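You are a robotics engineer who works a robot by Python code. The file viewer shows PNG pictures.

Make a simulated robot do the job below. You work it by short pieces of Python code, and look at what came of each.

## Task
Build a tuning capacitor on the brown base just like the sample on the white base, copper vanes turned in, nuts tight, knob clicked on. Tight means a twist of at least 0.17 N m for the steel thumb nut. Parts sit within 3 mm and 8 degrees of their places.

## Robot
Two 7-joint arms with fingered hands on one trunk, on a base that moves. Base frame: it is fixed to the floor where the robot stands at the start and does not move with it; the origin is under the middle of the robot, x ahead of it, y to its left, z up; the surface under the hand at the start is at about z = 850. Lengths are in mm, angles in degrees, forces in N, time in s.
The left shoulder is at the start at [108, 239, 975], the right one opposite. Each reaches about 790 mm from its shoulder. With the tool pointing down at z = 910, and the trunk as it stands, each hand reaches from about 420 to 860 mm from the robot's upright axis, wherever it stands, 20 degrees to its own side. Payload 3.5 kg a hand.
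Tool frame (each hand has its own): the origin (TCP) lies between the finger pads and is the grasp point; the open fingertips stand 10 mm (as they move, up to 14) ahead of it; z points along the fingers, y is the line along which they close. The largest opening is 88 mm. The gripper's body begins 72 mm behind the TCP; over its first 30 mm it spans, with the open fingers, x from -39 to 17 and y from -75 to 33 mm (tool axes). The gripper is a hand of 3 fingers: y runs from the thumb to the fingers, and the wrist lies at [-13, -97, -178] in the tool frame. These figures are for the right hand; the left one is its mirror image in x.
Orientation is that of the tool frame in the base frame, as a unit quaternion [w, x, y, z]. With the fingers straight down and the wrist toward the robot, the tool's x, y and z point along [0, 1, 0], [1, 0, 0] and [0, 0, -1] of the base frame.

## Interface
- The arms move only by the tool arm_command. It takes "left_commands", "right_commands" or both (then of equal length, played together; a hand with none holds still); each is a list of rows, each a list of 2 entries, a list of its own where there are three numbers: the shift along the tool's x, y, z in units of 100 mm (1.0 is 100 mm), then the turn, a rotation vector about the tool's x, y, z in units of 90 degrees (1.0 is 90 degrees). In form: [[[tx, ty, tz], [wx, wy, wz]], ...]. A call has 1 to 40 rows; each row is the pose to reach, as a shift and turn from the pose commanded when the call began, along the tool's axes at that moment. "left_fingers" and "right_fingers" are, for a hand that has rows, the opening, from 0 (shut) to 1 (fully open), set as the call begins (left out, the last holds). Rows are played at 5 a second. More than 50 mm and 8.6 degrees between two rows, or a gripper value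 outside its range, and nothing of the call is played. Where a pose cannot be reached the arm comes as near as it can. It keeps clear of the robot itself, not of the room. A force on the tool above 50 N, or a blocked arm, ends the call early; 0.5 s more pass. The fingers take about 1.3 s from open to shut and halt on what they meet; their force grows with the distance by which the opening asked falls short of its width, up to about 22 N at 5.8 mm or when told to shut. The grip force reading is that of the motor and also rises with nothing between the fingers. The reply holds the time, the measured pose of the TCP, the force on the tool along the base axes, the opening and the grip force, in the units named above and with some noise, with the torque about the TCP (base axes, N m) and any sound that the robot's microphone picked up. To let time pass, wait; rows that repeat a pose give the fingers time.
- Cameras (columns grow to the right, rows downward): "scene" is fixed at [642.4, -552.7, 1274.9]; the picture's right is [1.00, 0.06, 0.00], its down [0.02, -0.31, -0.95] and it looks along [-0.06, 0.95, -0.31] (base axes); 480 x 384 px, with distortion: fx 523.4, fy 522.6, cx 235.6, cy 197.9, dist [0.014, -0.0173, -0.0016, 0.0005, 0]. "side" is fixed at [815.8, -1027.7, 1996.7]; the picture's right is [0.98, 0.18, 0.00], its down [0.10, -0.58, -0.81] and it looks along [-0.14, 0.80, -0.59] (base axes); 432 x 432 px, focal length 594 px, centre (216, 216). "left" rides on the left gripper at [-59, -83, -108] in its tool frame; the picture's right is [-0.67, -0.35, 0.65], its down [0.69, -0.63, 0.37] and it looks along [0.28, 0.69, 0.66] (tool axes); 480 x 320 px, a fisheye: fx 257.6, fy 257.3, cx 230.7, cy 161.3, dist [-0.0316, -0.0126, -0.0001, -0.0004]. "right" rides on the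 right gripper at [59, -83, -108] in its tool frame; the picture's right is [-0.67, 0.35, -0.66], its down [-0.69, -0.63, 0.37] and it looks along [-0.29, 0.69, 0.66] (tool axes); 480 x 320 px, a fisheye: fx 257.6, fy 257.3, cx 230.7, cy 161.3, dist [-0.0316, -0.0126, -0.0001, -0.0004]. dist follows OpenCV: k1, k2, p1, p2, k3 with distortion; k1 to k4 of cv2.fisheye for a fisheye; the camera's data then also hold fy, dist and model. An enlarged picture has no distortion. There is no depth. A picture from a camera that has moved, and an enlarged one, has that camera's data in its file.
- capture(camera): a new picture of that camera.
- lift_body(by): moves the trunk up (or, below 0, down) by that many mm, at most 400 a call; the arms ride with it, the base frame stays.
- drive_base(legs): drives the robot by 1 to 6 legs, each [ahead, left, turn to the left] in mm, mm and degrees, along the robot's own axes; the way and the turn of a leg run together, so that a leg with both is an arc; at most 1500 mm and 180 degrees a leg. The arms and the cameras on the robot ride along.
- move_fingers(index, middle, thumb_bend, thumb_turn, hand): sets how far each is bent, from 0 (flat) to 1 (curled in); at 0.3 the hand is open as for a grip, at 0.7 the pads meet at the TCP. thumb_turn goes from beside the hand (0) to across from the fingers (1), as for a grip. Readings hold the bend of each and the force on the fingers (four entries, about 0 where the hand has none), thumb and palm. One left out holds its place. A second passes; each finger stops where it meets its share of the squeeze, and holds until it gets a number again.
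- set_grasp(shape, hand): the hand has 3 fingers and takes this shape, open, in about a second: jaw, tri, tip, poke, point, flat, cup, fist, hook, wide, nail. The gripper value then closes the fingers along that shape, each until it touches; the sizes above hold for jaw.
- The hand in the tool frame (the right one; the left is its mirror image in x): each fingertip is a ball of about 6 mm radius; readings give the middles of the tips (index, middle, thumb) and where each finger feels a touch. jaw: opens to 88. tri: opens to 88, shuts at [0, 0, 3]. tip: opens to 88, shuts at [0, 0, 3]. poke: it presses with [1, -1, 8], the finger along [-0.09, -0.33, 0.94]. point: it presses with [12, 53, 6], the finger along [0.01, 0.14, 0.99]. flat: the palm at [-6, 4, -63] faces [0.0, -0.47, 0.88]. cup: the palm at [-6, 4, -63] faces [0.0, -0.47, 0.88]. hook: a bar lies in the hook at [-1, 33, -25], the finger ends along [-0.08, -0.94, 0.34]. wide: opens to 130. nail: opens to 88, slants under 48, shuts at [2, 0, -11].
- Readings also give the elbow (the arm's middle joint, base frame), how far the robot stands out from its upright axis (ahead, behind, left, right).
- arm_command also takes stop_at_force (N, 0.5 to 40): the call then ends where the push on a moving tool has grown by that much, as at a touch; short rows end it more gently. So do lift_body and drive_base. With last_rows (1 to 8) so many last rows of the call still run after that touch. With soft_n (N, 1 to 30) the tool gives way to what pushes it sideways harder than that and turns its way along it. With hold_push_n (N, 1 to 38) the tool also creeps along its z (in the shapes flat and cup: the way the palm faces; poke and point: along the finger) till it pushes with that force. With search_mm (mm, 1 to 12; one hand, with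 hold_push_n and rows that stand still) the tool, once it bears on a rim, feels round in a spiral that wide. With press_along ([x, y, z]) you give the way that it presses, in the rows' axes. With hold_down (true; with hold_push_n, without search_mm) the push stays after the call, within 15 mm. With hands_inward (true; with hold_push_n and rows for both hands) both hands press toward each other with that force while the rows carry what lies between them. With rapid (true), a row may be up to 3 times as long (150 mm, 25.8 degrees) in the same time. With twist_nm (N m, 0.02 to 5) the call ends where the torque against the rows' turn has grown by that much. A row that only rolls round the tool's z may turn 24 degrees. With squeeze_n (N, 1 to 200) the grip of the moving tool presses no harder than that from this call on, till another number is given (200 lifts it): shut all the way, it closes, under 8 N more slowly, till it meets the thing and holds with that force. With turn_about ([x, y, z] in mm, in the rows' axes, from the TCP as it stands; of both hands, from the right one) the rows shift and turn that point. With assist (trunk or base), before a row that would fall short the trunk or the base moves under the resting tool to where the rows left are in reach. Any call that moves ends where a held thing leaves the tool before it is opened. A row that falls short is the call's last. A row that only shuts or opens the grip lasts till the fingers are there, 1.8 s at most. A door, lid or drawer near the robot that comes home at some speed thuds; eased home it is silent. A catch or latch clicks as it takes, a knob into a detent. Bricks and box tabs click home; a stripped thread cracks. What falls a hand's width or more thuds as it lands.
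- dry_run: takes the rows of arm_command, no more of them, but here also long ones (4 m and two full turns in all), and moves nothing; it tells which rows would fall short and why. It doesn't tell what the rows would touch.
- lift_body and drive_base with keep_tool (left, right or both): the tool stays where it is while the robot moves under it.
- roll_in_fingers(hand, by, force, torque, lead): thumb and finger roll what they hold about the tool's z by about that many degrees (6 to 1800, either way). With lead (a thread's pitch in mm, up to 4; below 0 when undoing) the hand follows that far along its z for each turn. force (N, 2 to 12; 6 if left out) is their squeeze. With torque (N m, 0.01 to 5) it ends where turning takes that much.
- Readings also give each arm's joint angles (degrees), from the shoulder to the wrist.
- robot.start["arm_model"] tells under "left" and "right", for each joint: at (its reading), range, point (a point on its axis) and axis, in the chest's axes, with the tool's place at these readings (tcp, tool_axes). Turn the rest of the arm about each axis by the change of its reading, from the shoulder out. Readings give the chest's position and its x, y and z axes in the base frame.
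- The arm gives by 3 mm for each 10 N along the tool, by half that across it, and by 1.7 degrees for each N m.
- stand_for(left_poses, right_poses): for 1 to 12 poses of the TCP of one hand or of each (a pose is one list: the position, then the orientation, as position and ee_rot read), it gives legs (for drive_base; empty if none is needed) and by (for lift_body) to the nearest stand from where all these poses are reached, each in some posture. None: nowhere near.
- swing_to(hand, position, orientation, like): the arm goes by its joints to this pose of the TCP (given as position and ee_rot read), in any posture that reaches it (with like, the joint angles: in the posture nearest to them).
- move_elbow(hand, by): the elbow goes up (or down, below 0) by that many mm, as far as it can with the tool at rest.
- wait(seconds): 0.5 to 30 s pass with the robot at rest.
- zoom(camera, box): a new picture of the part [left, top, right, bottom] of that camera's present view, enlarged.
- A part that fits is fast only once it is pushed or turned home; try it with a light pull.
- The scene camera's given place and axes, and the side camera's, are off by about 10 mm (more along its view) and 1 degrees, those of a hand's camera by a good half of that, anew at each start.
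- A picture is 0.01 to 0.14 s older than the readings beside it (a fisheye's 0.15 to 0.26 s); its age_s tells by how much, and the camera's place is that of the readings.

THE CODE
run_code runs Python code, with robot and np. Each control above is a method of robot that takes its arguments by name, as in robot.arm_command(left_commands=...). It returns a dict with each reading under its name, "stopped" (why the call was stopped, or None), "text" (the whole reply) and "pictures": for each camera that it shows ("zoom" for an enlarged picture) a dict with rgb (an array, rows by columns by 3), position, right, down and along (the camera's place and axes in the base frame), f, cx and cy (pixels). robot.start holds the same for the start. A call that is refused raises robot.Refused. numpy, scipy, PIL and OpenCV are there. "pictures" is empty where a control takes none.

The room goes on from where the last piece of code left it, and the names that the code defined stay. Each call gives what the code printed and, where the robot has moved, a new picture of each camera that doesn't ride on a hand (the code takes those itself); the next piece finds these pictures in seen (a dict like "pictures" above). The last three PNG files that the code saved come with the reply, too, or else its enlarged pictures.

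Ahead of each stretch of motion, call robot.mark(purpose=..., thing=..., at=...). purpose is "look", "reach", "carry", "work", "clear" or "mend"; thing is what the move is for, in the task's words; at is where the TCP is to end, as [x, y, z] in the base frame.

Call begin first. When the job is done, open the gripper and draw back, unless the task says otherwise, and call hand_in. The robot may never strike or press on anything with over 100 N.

Request:
begin()

```text
The code runs in /workdir/runs/start0.
time_s: 0.0
left_position: [339.4, 447.3, 1101.7]
left_ee_rot: [0.001, 0.707, 0.707, 0.0]
left_force: [0.8, 0.6, -0.1]
left_ft_torque: [-0.02, 0.01, 0.01]
left_width: 87.7
left_finger_force: 0.1
left_shape: jaw
left_bend: [0.3, 0.3, 0.3, 0.97]
left_finger forces: [0.0, 0.1, 0.0, 0.0, 0.0, 0.1]
left_fingertips: [[-4.6, 49.3, 3.1], [8.3, 50.2, 2.9], [0.0, -50.3, 1.0]]
left_joint angles: [-43.4, 92.6, 122.9, 106.0, 160.1, -137.1, 73.2]
left_elbow: [86.7, 531.0, 1048.3]
right_position: [428.5, 45.8, 1171.6]
right_ee_rot: [-0.001, 0.707, 0.707, -0.001]
right_force: [0.1, 0.6, -0.2]
right_ft_torque: [-0.02, -0.03, -0.04]
right_width: 87.5
right_finger_force: 0.0
right_shape: jaw
right_bend: [0.3, 0.3, 0.3, 0.97]
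right_finger forces: [0.0, 0.0, 0.0, 0.1, 0.1, 0.0]
right_fingertips: [[5.3, 49.9, 2.3], [-9.3, 49.2, 2.7], [0.0, -49.7, 0.8]]
right_joint angles: [169.9, 41.4, -84.0, 82.8, -110.5, 121.4, -144.0]
right_elbow: [285.8, -238.7, 1257.4]
trunk travel left (down, up): [-75.0, 380.0]
robot x, y, heading: [-1.7, 1.9, 0.1]
stands out: [492.0, 244.0, 600.0, 298.0]
chest position: [85.3, 2.1, 979.3]
chest axes: [[0.9286, -0.0007, -0.3712], [0.0, 1.0, -0.0018], [0.3712, 0.0016, 0.9286]]
at 0 s; pictures: scene, side
```

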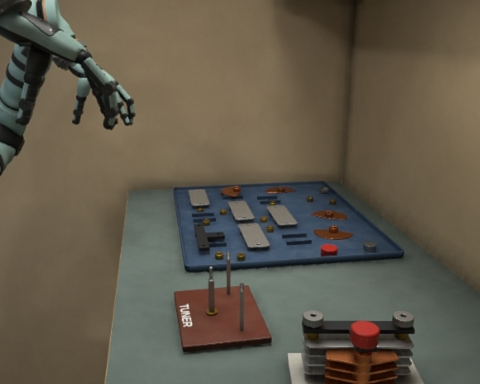

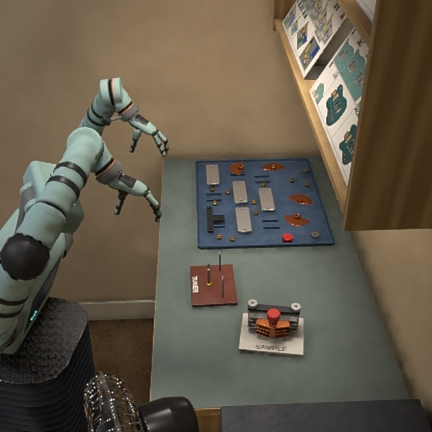

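```python
from PIL import Image
import cv2, json
def save(pic,name):
    Image.fromarray(pic['rgb']).save(name)
def Z(cam,box,name=None):
    r=robot.zoom(camera=cam,box=box)
    p=r['pictures']['zoom']
    if name: save(p,name)
    return p
print(robot.start.keys())
print(robot.start['arm_model'])
for k,v in robot.start['pictures'].items(): print(k,{a:b for a,b in v.items() if a!='rgb'})
p1=Z('scene',[280,284,430,384],'a.png')
p2=Z('side',[230,280,314,364],'b.png')
p3=Z('scene',[165,235,285,355],'c.png')
print(p1['rgb'].shape,{a:b for a,b in p1.items() if a!='rgb'})
```

```text
dict_keys(['stopped', 'text', 'time_s', 'left_position', 'left_ee_rot', 'left_force', 'left_ft_torque', 'left_width', 'left_finger_force', 'left_shape', 'left_bend', 'left_finger forces', 'left_fingertips', 'left_joint angles', 'left_elbow', 'right_position', 'right_ee_rot', 'right_force', 'right_ft_torque', 'right_width', 'right_finger_force', 'right_shape', 'right_bend', 'right_finger forces', 'right_fingertips', 'right_joint angles', 'right_elbow', 'trunk travel left (down, up)', 'robot x, y, heading', 'stands out', 'chest position', 'chest axes', 'pictures', 'arm_model'])
{'left': {'at': [-43.43, 92.58, 122.92, 105.95, 160.15, -137.14, 73.21], 'range': [[-66.0, 170.0], [-23.0, 147.0], [-147.0, 147.0], [2.0, 144.0], [-164.0, 164.0], [-164.0, 164.0], [-172.0, 172.0]], 'point': [[36.3, 171.3, 0.5], [22.5, 237.1, 5.8], [6.8, 325.4, 15.9], [-25.4, 529.2, 67.9], [-10.4, 523.7, 162.5], [28.9, 455.8, 340.4], [76.0, 455.9, 312.0]], 'axis': [[0.0016, -0.9549, -0.2971], [0.7283, 0.2047, -0.6539], [0.1744, -0.9783, -0.112], [0.9715, 0.1895, -0.1423], [-0.2022, 0.3496, -0.9148], [-0.8561, -0.2493, -0.4528], [-0.8566, -0.002, 0.516]], 'slides': [False, False, False, False, False, False, False], 'tcp': [185.2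, 443.6, 211.6], 'tool_axes': [[-0.0005, 1.0, 0.0029], [0.9276, -0.0006, 0.3736], [0.3736, 0.0029, -0.9276]]}, 'right': {'at': [169.9, 41.35, -83.96, 82.82, -110.55, 121.44, -144.0], 'range': [[-66.0, 170.0], [-23.0, 147.0], [-147.0, 147.0], [2.0, 144.0], [-164.0, 164.0], [-164.0, 164.0], [-172.0, 172.0]], 'point': [[36.5, -174.7, 0.0], [39.9, -230.5, 37.7], [54.1, -242.0, 126.1], [86.2, -240.2, 336.5], [89.6, -159.0, 387.4], [87.0, 29.0, 437.0], [134.0, 29.1, 408.6]], 'axis': [[-0.0004, -0.9558, 0.2939], [0.9851, -0.0509, -0.1643], [0.1568, -0.1271, 0.9794], [-0.9871, -0.0535, 0.1511], [-0.0134, 0.9668, 0.2552], [0.1638, 0.7025, -0.6926], [0.8559, 0.0026, -0.5171]], 'slides': [False, False, False, False, False, False, False], 'tcp': [243.1, 42.2, 308.1], 'tool_axes': [[-0.0016, 1.0, 0.0024], [0.9281, 0.0005, 0.3724], [0.3724, 0.0028, -0.9281]]}}
scene {'position': array([ 642.4, -552.7, 1274.9]), 'right': array([0.9979, 0.0646, 0.    ]), 'down': array([ 0.0198, -0.306 , -0.9518]), 'along': array([-0.0615,  0.9498, -0.3067]), 'f': 523.4, 'cx': 235.6, 'cy': 197.9, 'fy': 522.6, 'dist': array([ 0.014 , -0.0173, -0.0016,  0.0005,  0.    ]), 'model': 'radial', 'age_s': 0.049}
right {'position': array([ 346.5,  104.4, 1280.1]), 'right': array([ 0.351 , -0.67  ,  0.6541]), 'down': array([-0.6291, -0.6861, -0.3653]), 'along': array([ 0.6936, -0.2833, -0.6623]), 'f': 257.6, 'cx': 230.7, 'cy': 161.3, 'fy': 257.3, 'dist': array([-0.0316, -0.0126, -0.0001, -0.0004]), 'model': 'fisheye', 'age_s': 0.193}
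left {'position': array([ 256.1,  388.9, 1211.1]), 'right': array([-0.3501, -0.6696, -0.6551]), 'down': array([-0.6293,  0.6861, -0.365 ]), 'along': array([ 0.6938,  0.2845, -0.6616]), 'f': 257.6, 'cx': 230.7, 'cy': 161.3, 'fy': 257.3, 'dist': array([-0.0316, -0.0126, -0.0001, -0.0004]), 'model': 'fisheye', 'age_s': 0.237}
side {'position': array([  815.8, -1027.7,  1996.7]), 'right': array([0.9843, 0.1763, 0.    ]), 'down': array([ 0.1038, -0.5795, -0.8084]), 'along': array([-0.1425,  0.7957, -0.5887]), 'f': 593.5, 'cx': 216.0, 'cy': 216.0, 'age_s': 0.052}
(384, 480, 3) {'position': array([ 642.4, -552.7, 1274.9]), 'right': array([0.9979, 0.0646, 0.    ]), 'down': array([ 0.0198, -0.306 , -0.9518]), 'along': array([-0.0615,  0.9498, -0.3067]), 'f': 1678.6, 'cx': -142.3, 'cy': -245.2, 'age_s': 0.049}
at 0 s; pictures: a.png, b.png, c.png
```

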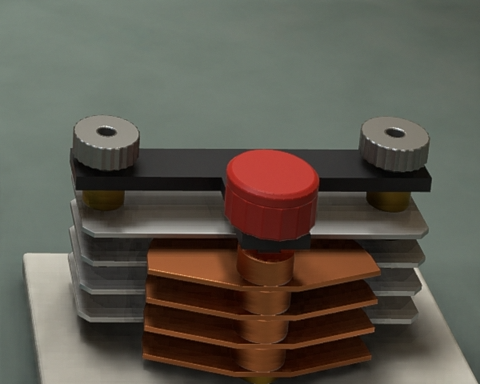

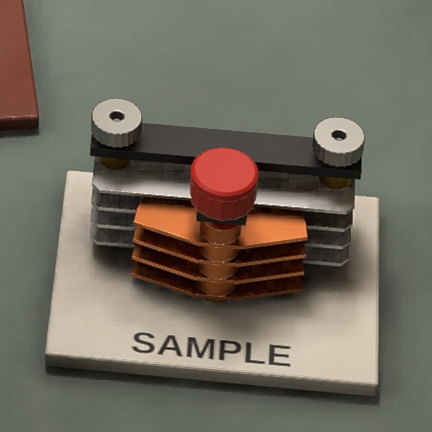

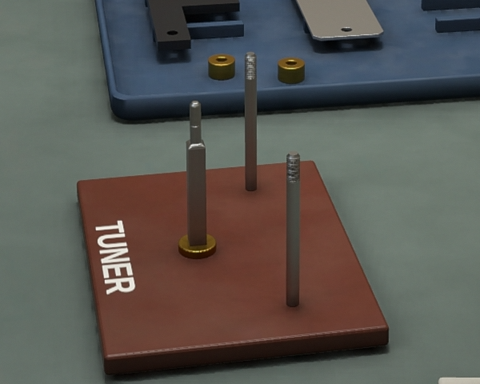

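```python
p1=Z('side',[190,150,340,260],'a.png')
p2=Z('scene',[170,170,290,275],'b.png')
p3=Z('scene',[270,170,410,275],'c.png')
```

```text
at 0 s; pictures: a.png, b.png, c.png
```

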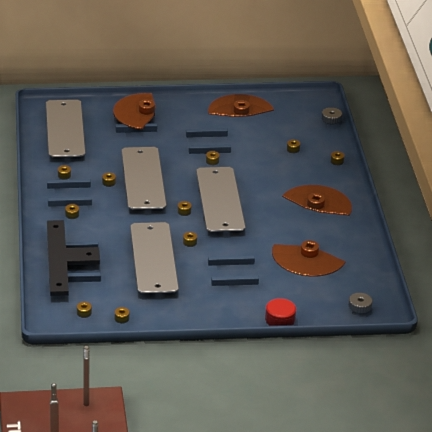

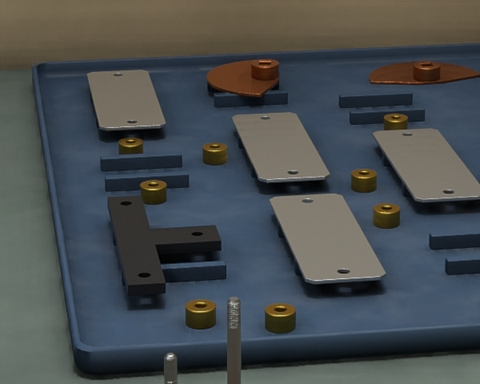

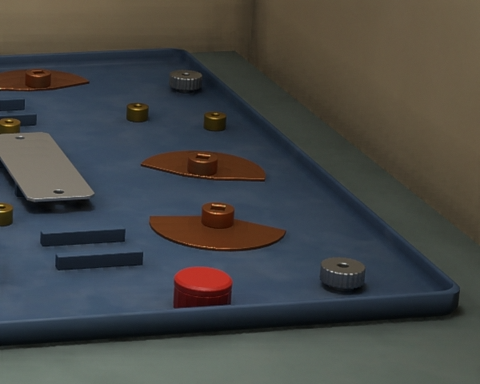

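```python
p1=Z('scene',[290,304,370,384],'a.png')
p2=Z('scene',[350,304,430,384],'b.png')
p3=Z('side',[236,290,308,362],'c.png')
for n in 'abc':
    im=Image.open(n+'.png'); im.resize((im.width*2,im.height*2),Image.LANCZOS).save(n+'.png')
```

```text
at 0 s; pictures: a.png, b.png, c.png
```

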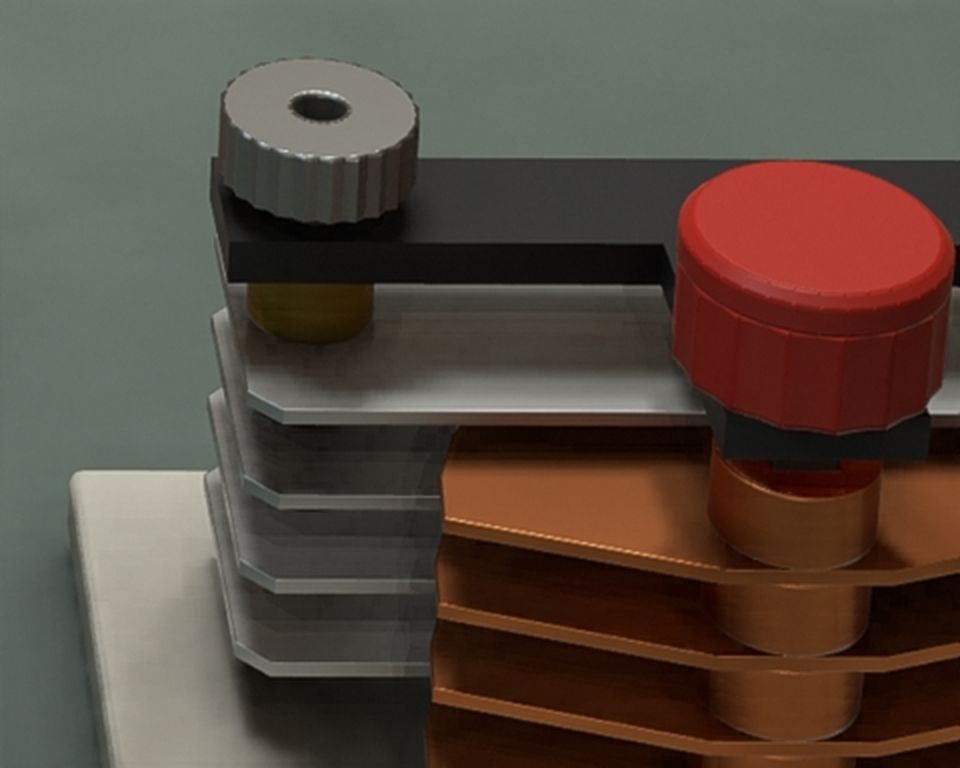

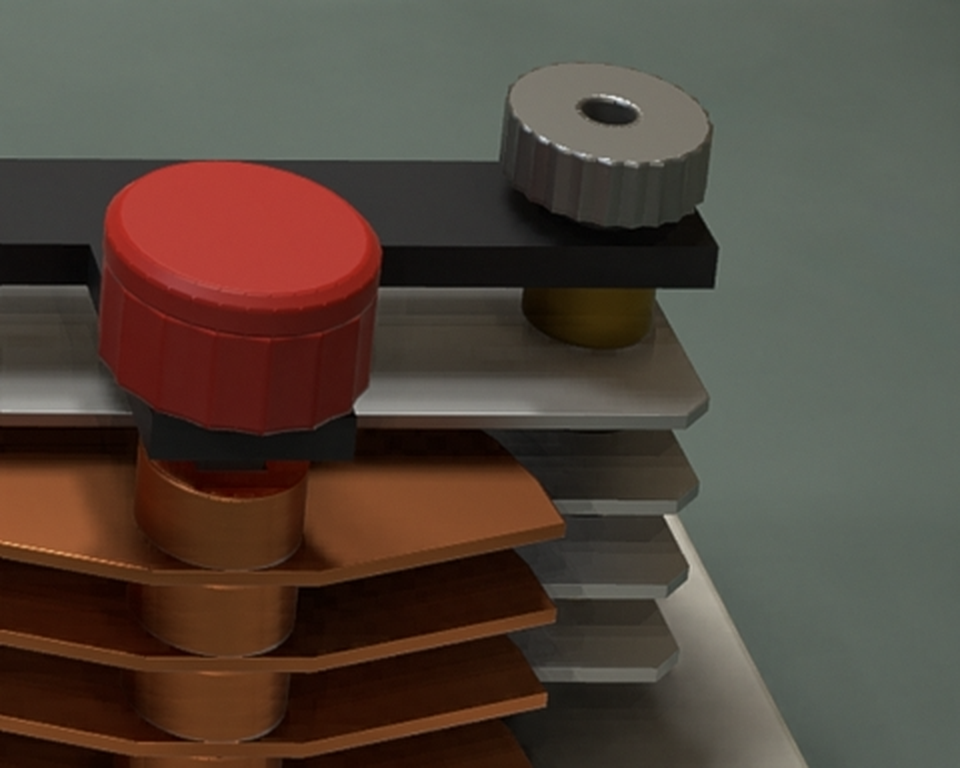

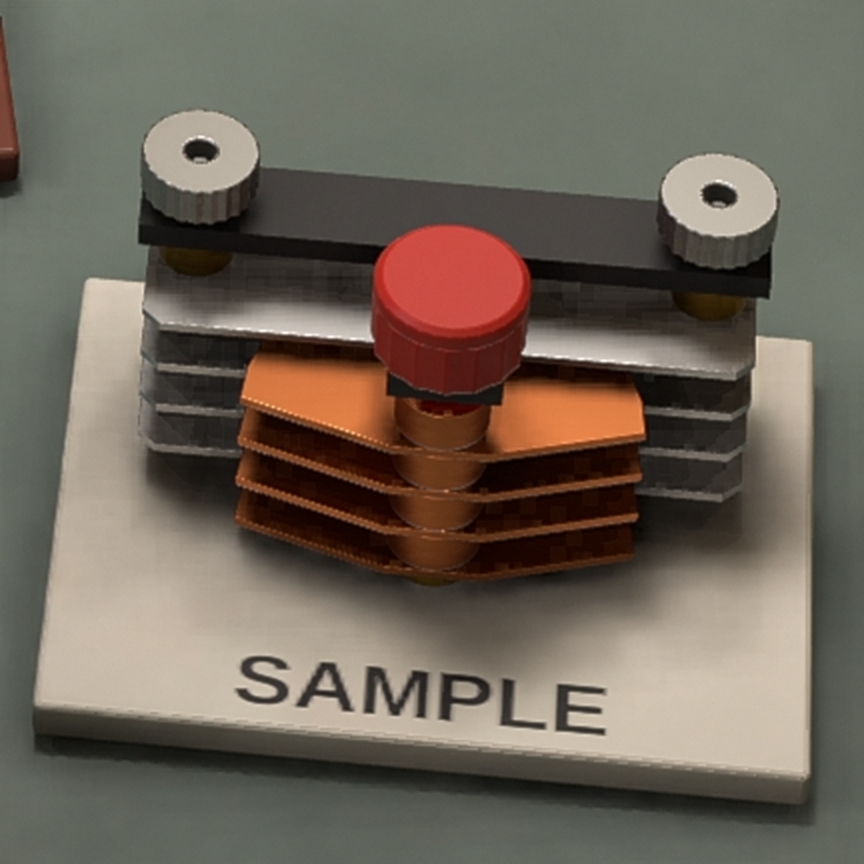

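```python
def ZZ(cam,box,name,s=2):
    p=Z(cam,box)
    im=Image.fromarray(p['rgb']); im.resize((im.width*s,im.height*s),Image.LANCZOS).save(name)
    return p
p1=ZZ('scene',[180,248,280,338],'a.png')
p2=ZZ('side',[180,242,252,314],'b.png')
p3=ZZ('side',[262,190,334,262],'c.png')
```

```text
at 0 s; pictures: a.png, b.png, c.png
```

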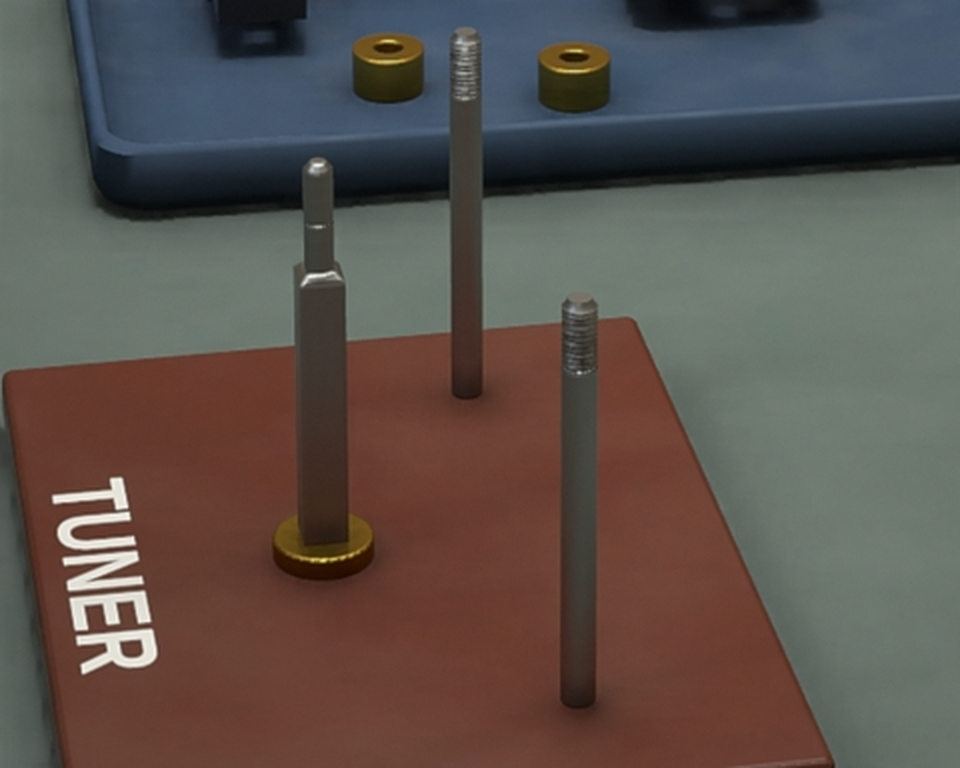

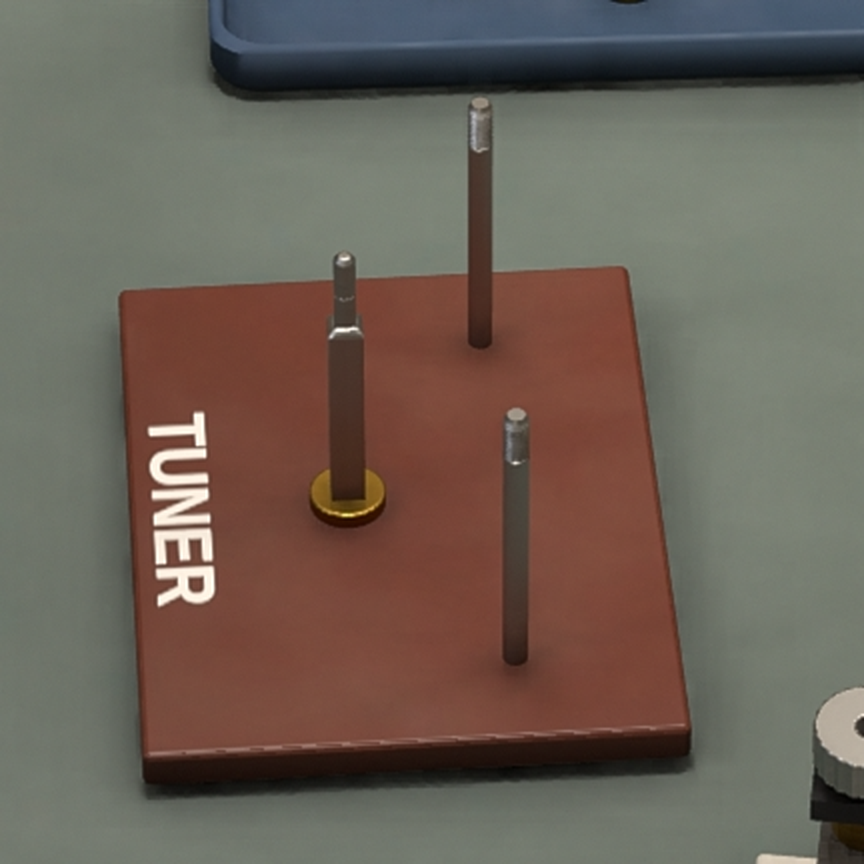

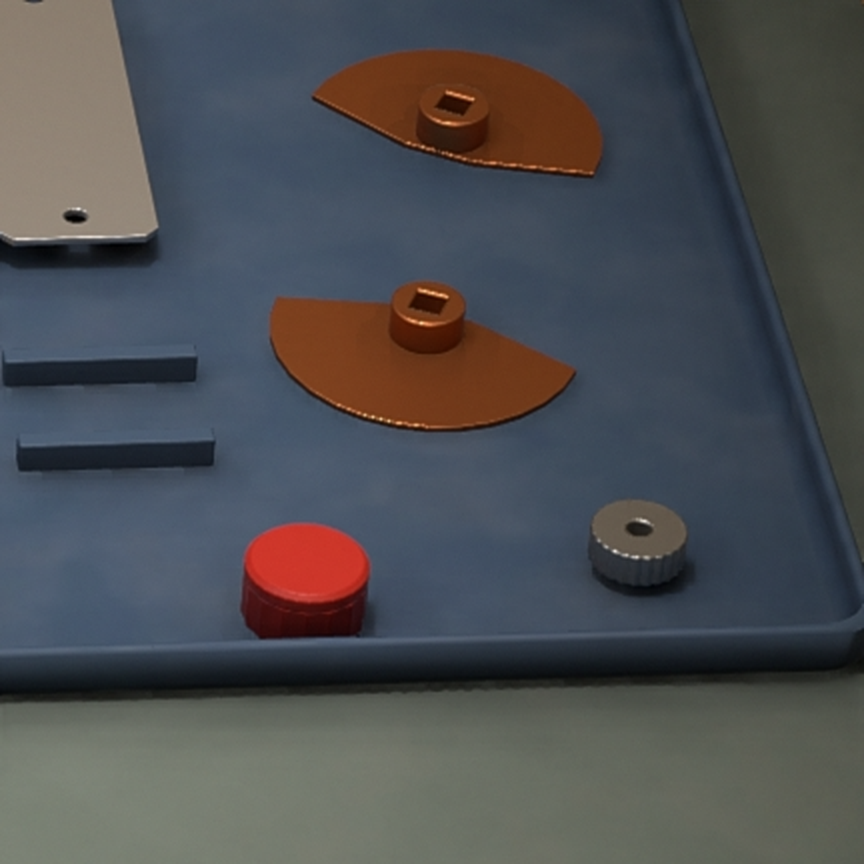

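```python
p1=ZZ('side',[192,185,264,257],'a.png')
p2=ZZ('side',[192,150,264,222],'b.png')
p3=ZZ('side',[250,150,322,222],'c.png')
```

```text
at 0 s; pictures: a.png, b.png, c.png
```

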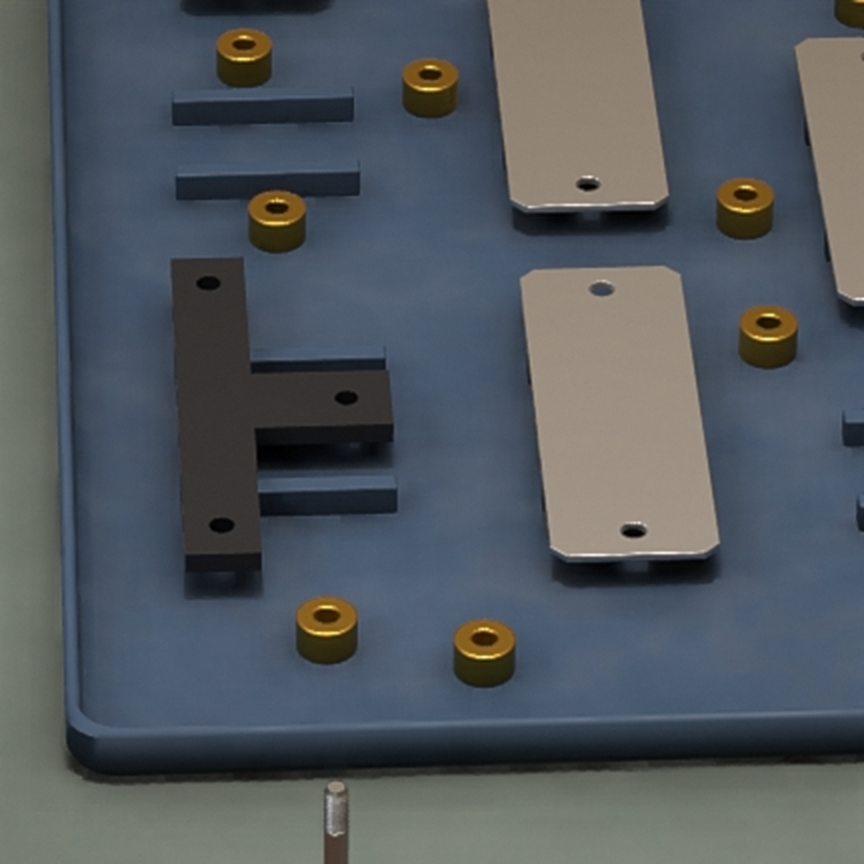

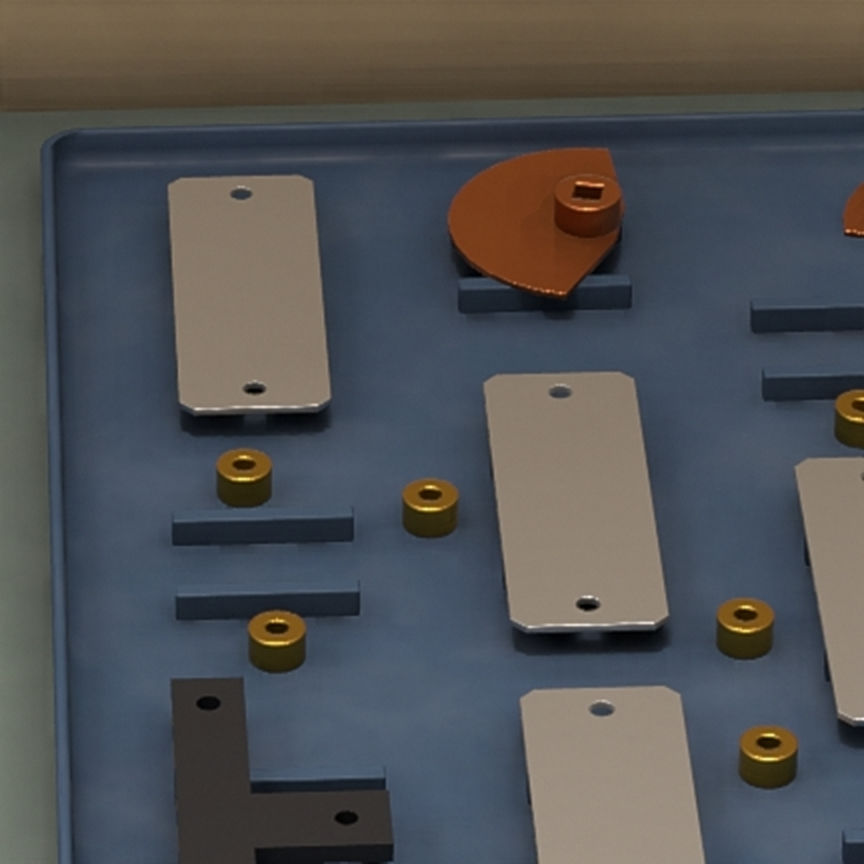

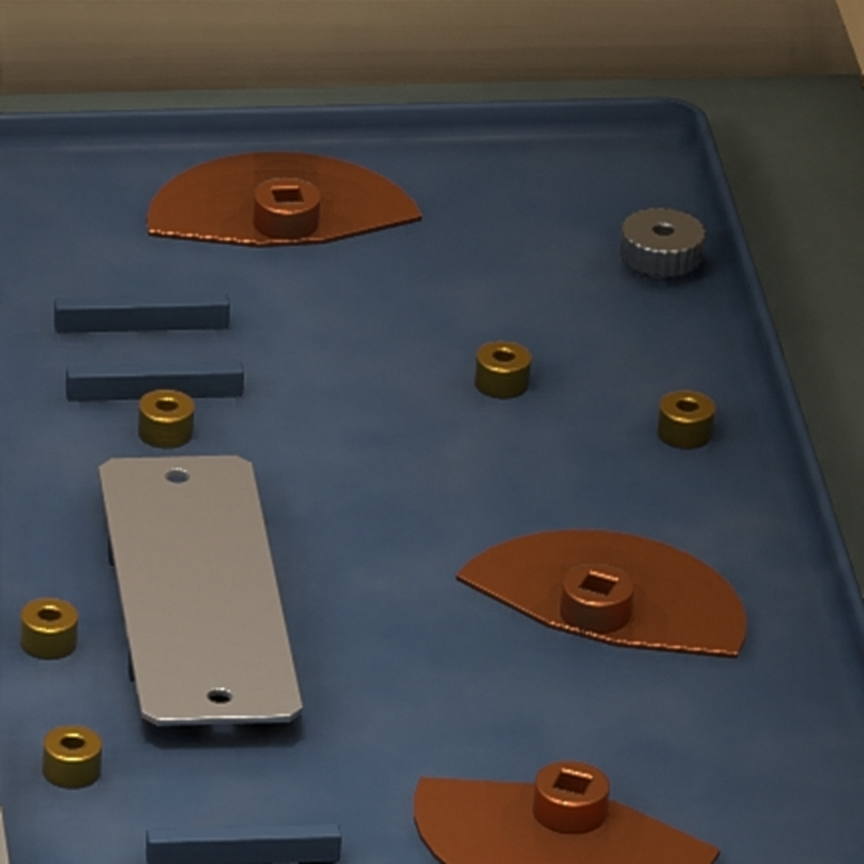

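```python
pr=robot.capture(camera='right')['pictures']['right']
pl=robot.capture(camera='left')['pictures']['left']
def up(p,name,s=2):
    im=Image.fromarray(p['rgb']); im.resize((im.width*s,im.height*s),Image.LANCZOS).save(name)
up(pr,'a.png');up(pl,'b.png')
```

```text
at 0 s; pictures: a.png, b.png
```

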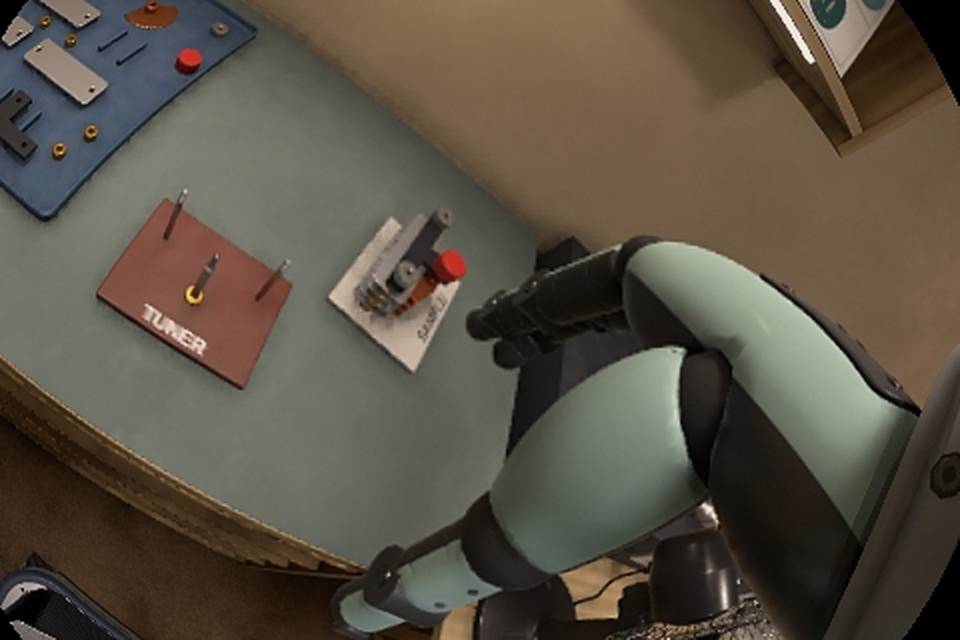

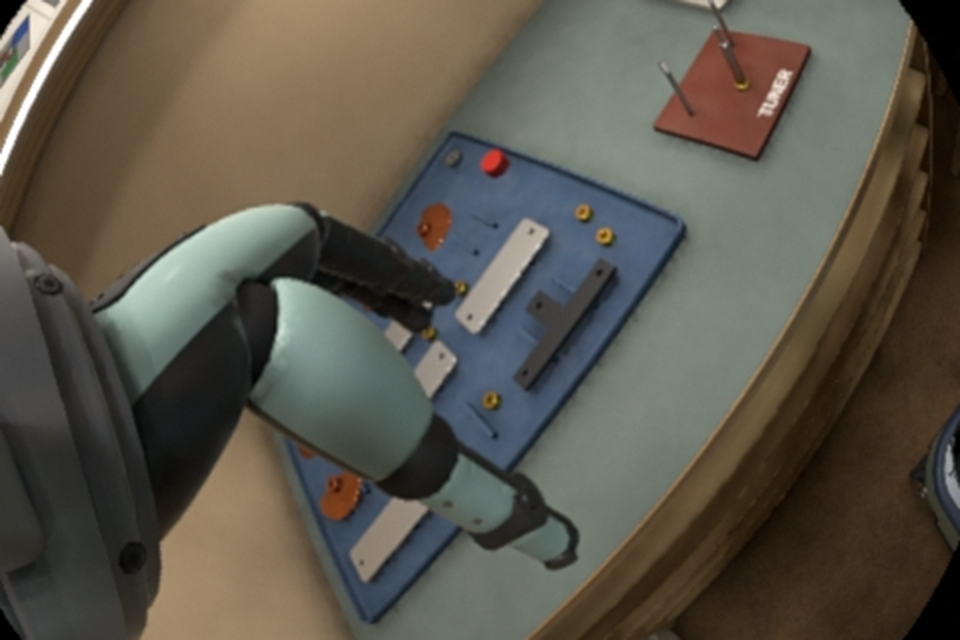

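```python
PICS={}
def ZZ(cam,box,name,s=2,key=None):
    p=Z(cam,box)
    p['cam']=cam
    if name:
        im=Image.fromarray(p['rgb']); im.resize((im.width*s,im.height*s),Image.LANCZOS).save(name)
    if key: PICS[key]=p
    return p
ZZ('side',[192,185,264,257],None,key='sdA')
ZZ('side',[192,150,264,222],None,key='sdB')
ZZ('side',[250,150,322,222],None,key='sdC')
ZZ('side',[262,190,334,262],None,key='sdD')
ZZ('side',[180,242,252,314],None,key='sdE')
ZZ('side',[236,290,308,362],None,key='sdF')
ZZ('scene',[180,248,280,338],None,key='scE')
ZZ('scene',[290,304,370,384],None,key='scF1')
ZZ('scene',[350,304,430,384],None,key='scF2')
ZZ('scene',[185,200,275,272],'a.png',key='scA')
ZZ('scene',[180,170,270,242],'b.png',key='scB')
ZZ('scene',[255,175,345,247],'c.png',key='scC')
for k,p in PICS.items(): print(k,p['rgb'].shape,p['f'],p['cx'],p['cy'])
```

```text
sdA (432, 432, 3) 3560.7 144.0 186.0
sdB (432, 432, 3) 3560.7 144.0 396.0
sdC (432, 432, 3) 3560.7 -204.0 396.0
sdD (432, 432, 3) 3560.7 -276.0 156.0
sdE (432, 432, 3) 3560.7 216.0 -156.0
sdF (432, 432, 3) 3560.7 -120.0 -444.0
scE (384, 480, 3) 2229.6 263.8 -213.9
scF1 (384, 480, 3) 2507.4 -211.7 -509.1
scF2 (384, 480, 3) 2510.0 -499.2 -509.6
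scA (384, 480, 3) 2785.7 269.7 -11.1
scB (384, 480, 3) 2788.9 296.5 148.5
scC (384, 480, 3) 2785.7 -102.6 122.1
at 0 s; pictures: a.png, b.png, c.png
```

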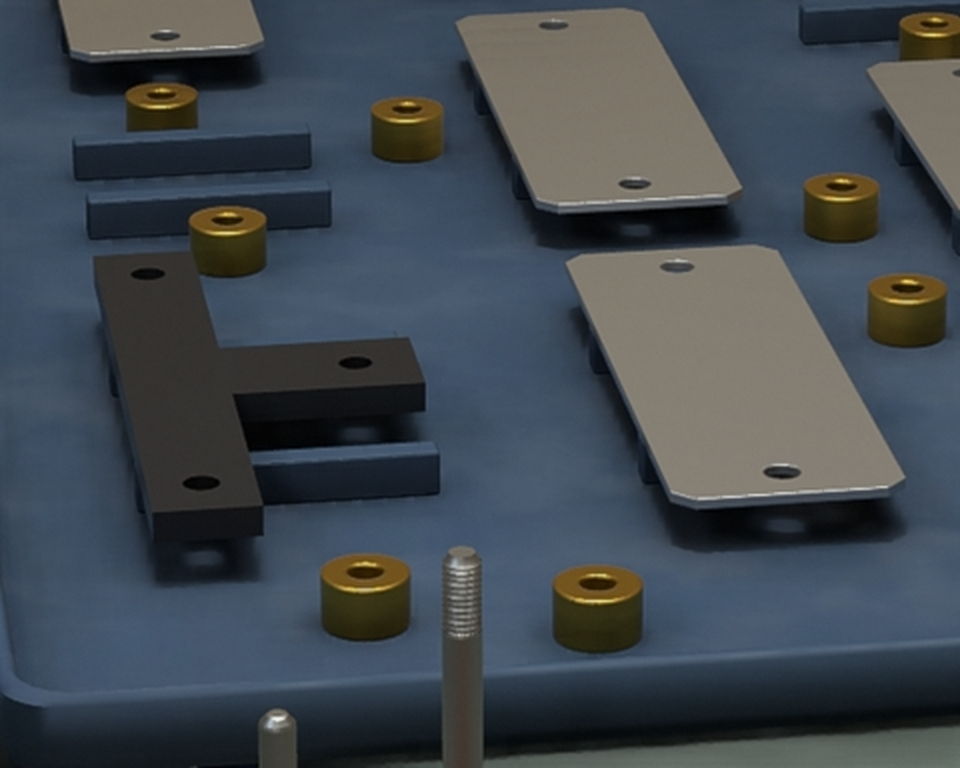

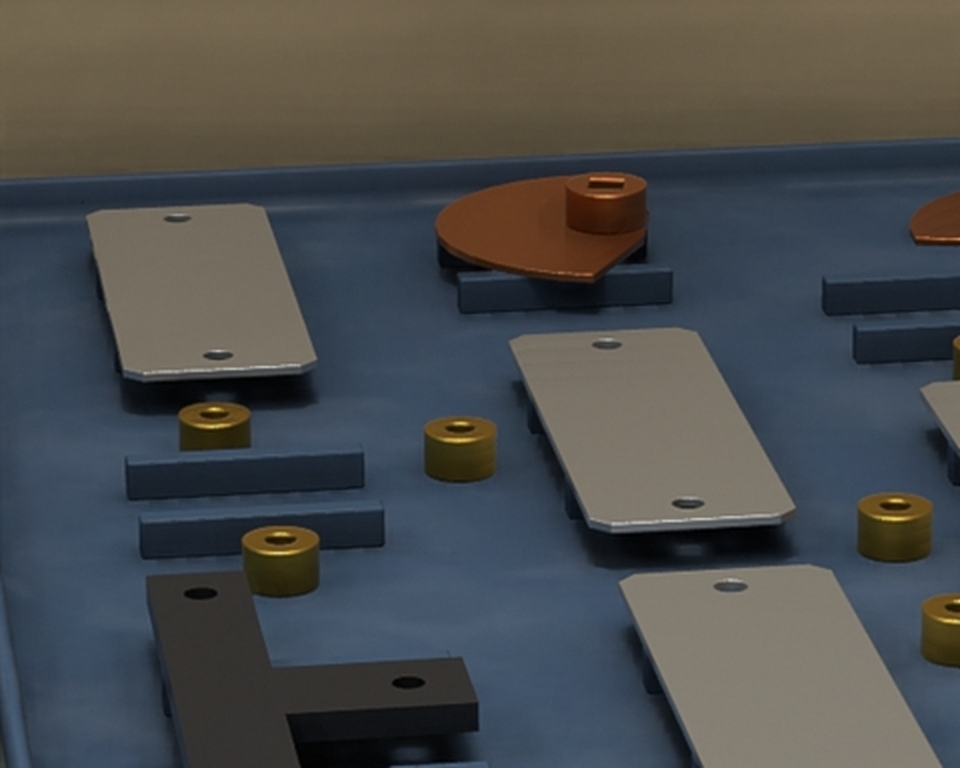

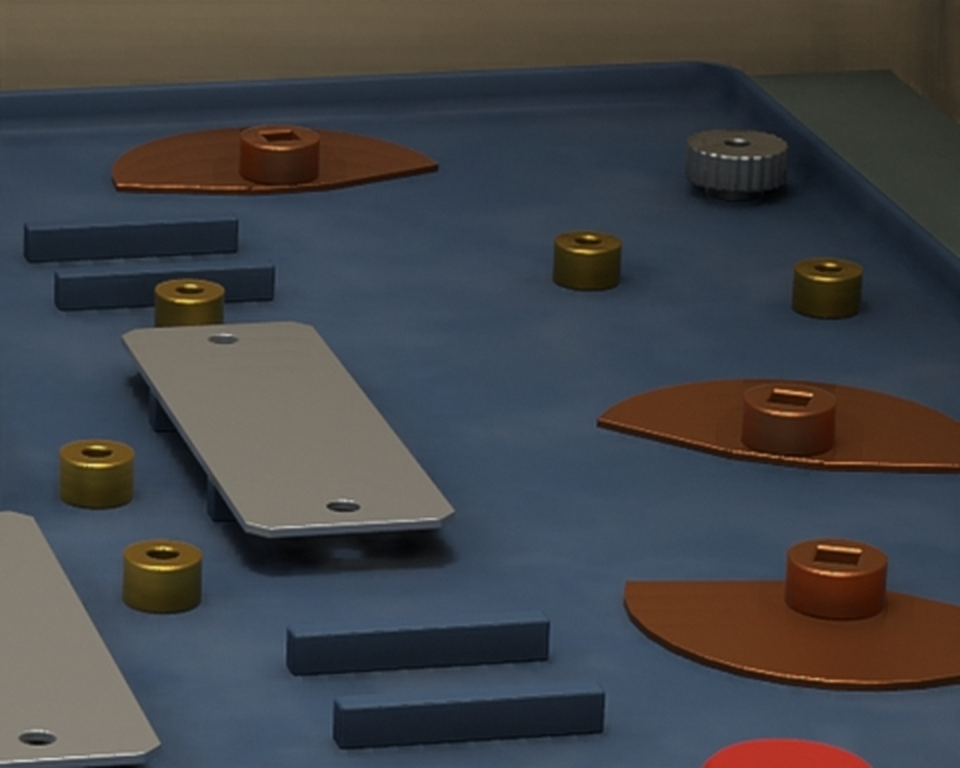

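```python
ZZ('scene',[300,195,390,267],'a.png',key='scD')
ZZ('right',[40,85,160,200],'b.png',key='rE')
ZZ('right',[0,0,135,100],'c.png',key='rA')
for k in ['scD','rE','rA']:
    p=PICS[k]; print(k,p['rgb'].shape,{a:b for a,b in p.items() if a!='rgb'})
```

```text
scD (384, 480, 3) {'position': array([ 642.4, -552.7, 1274.9]), 'right': array([0.9979, 0.0646, 0.    ]), 'down': array([ 0.0198, -0.306 , -0.9518]), 'along': array([-0.0615,  0.9498, -0.3067]), 'f': 2785.7, 'cx': -341.8, 'cy': 15.3, 'age_s': 0.049, 'cam': 'scene'}
rE (480, 480, 3) {'position': array([ 346.5,  104.4, 1280.1]), 'right': array([ 0.351 , -0.67  ,  0.6541]), 'down': array([-0.6291, -0.6861, -0.3653]), 'along': array([ 0.6936, -0.2833, -0.6623]), 'f': 674.5, 'cx': 670.5, 'cy': 308.6, 'age_s': 0.193, 'cam': 'right'}
rA (480, 480, 3) {'position': array([ 346.5,  104.4, 1280.1]), 'right': array([ 0.351 , -0.67  ,  0.6541]), 'down': array([-0.6291, -0.6861, -0.3653]), 'along': array([ 0.6936, -0.2833, -0.6623]), 'f': 254.3, 'cx': 545.1, 'cy': 545.1, 'age_s': 0.193, 'cam': 'right'}
at 0 s; pictures: a.png, b.png, c.png
```

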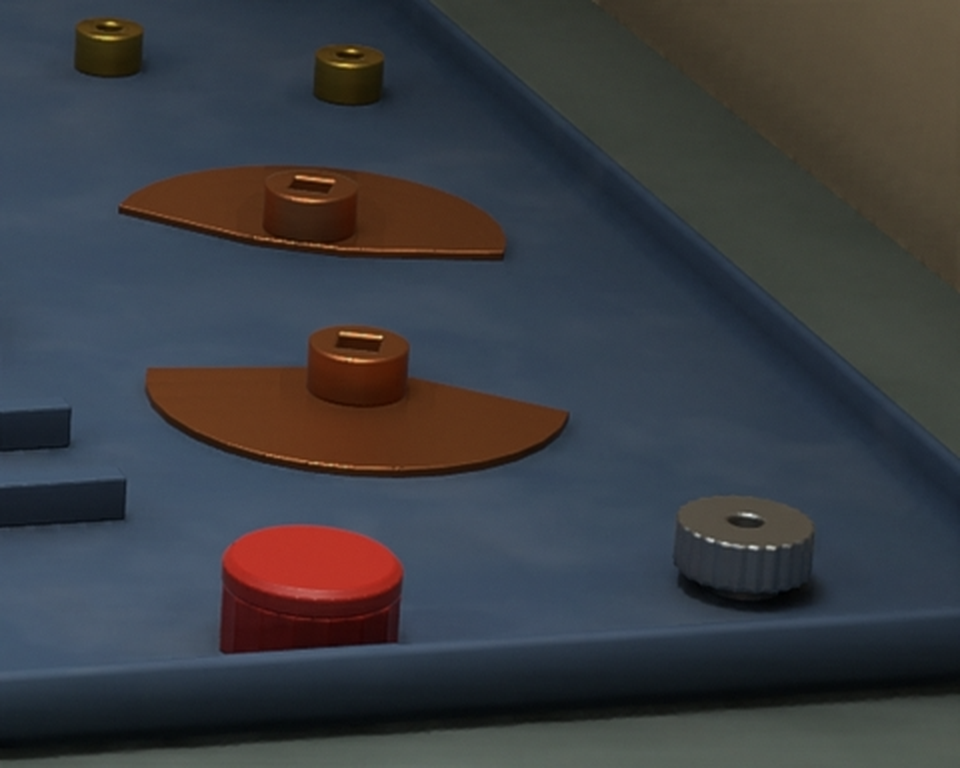

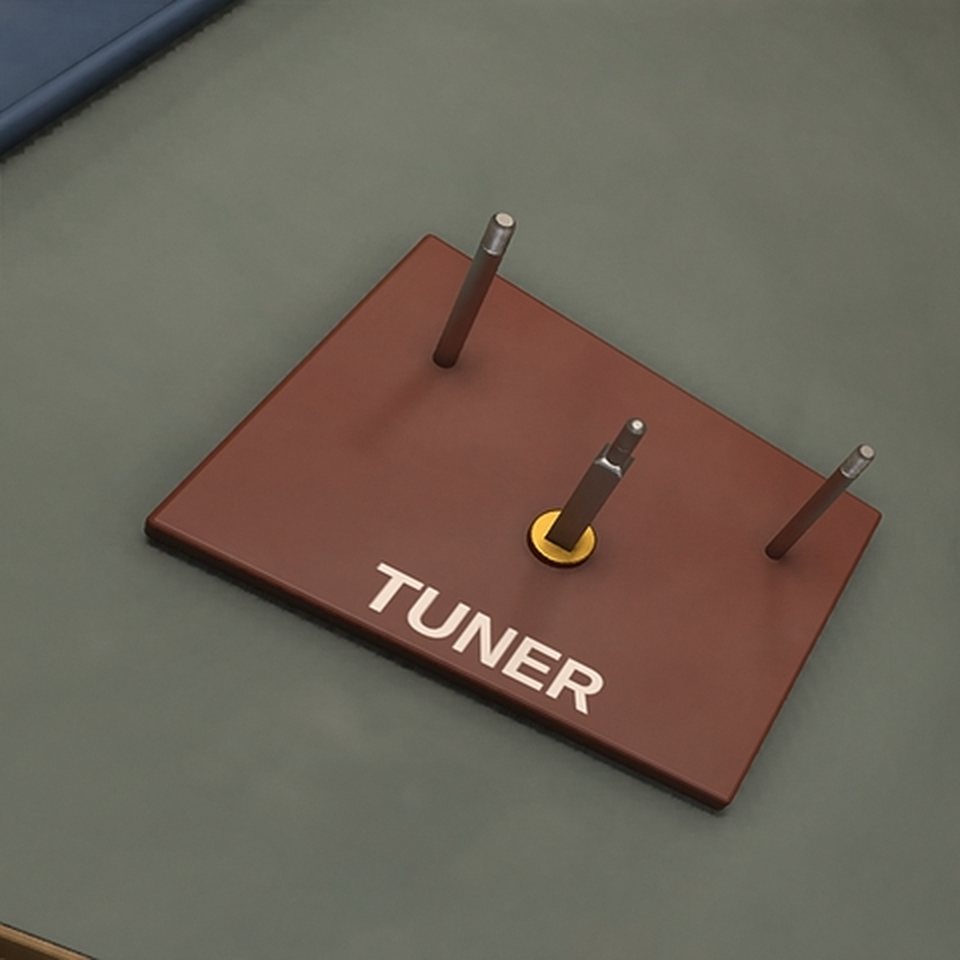

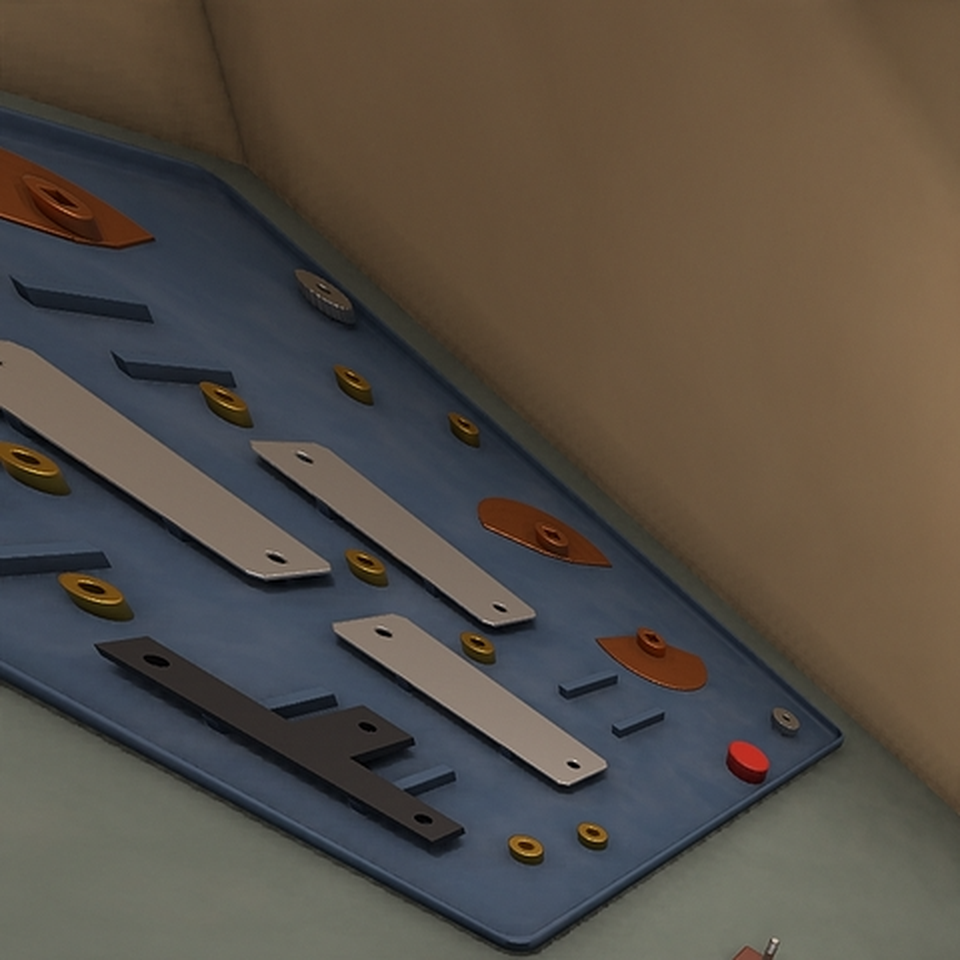

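```python
ZZ('left',[315,0,415,90],'a.png',key='lE')
ZZ('left',[200,55,350,215],'b.png',key='lA')
ZZ('right',[160,95,245,190],'c.png',key='rF')
```

```text
at 0 s; pictures: a.png, b.png, c.png
```

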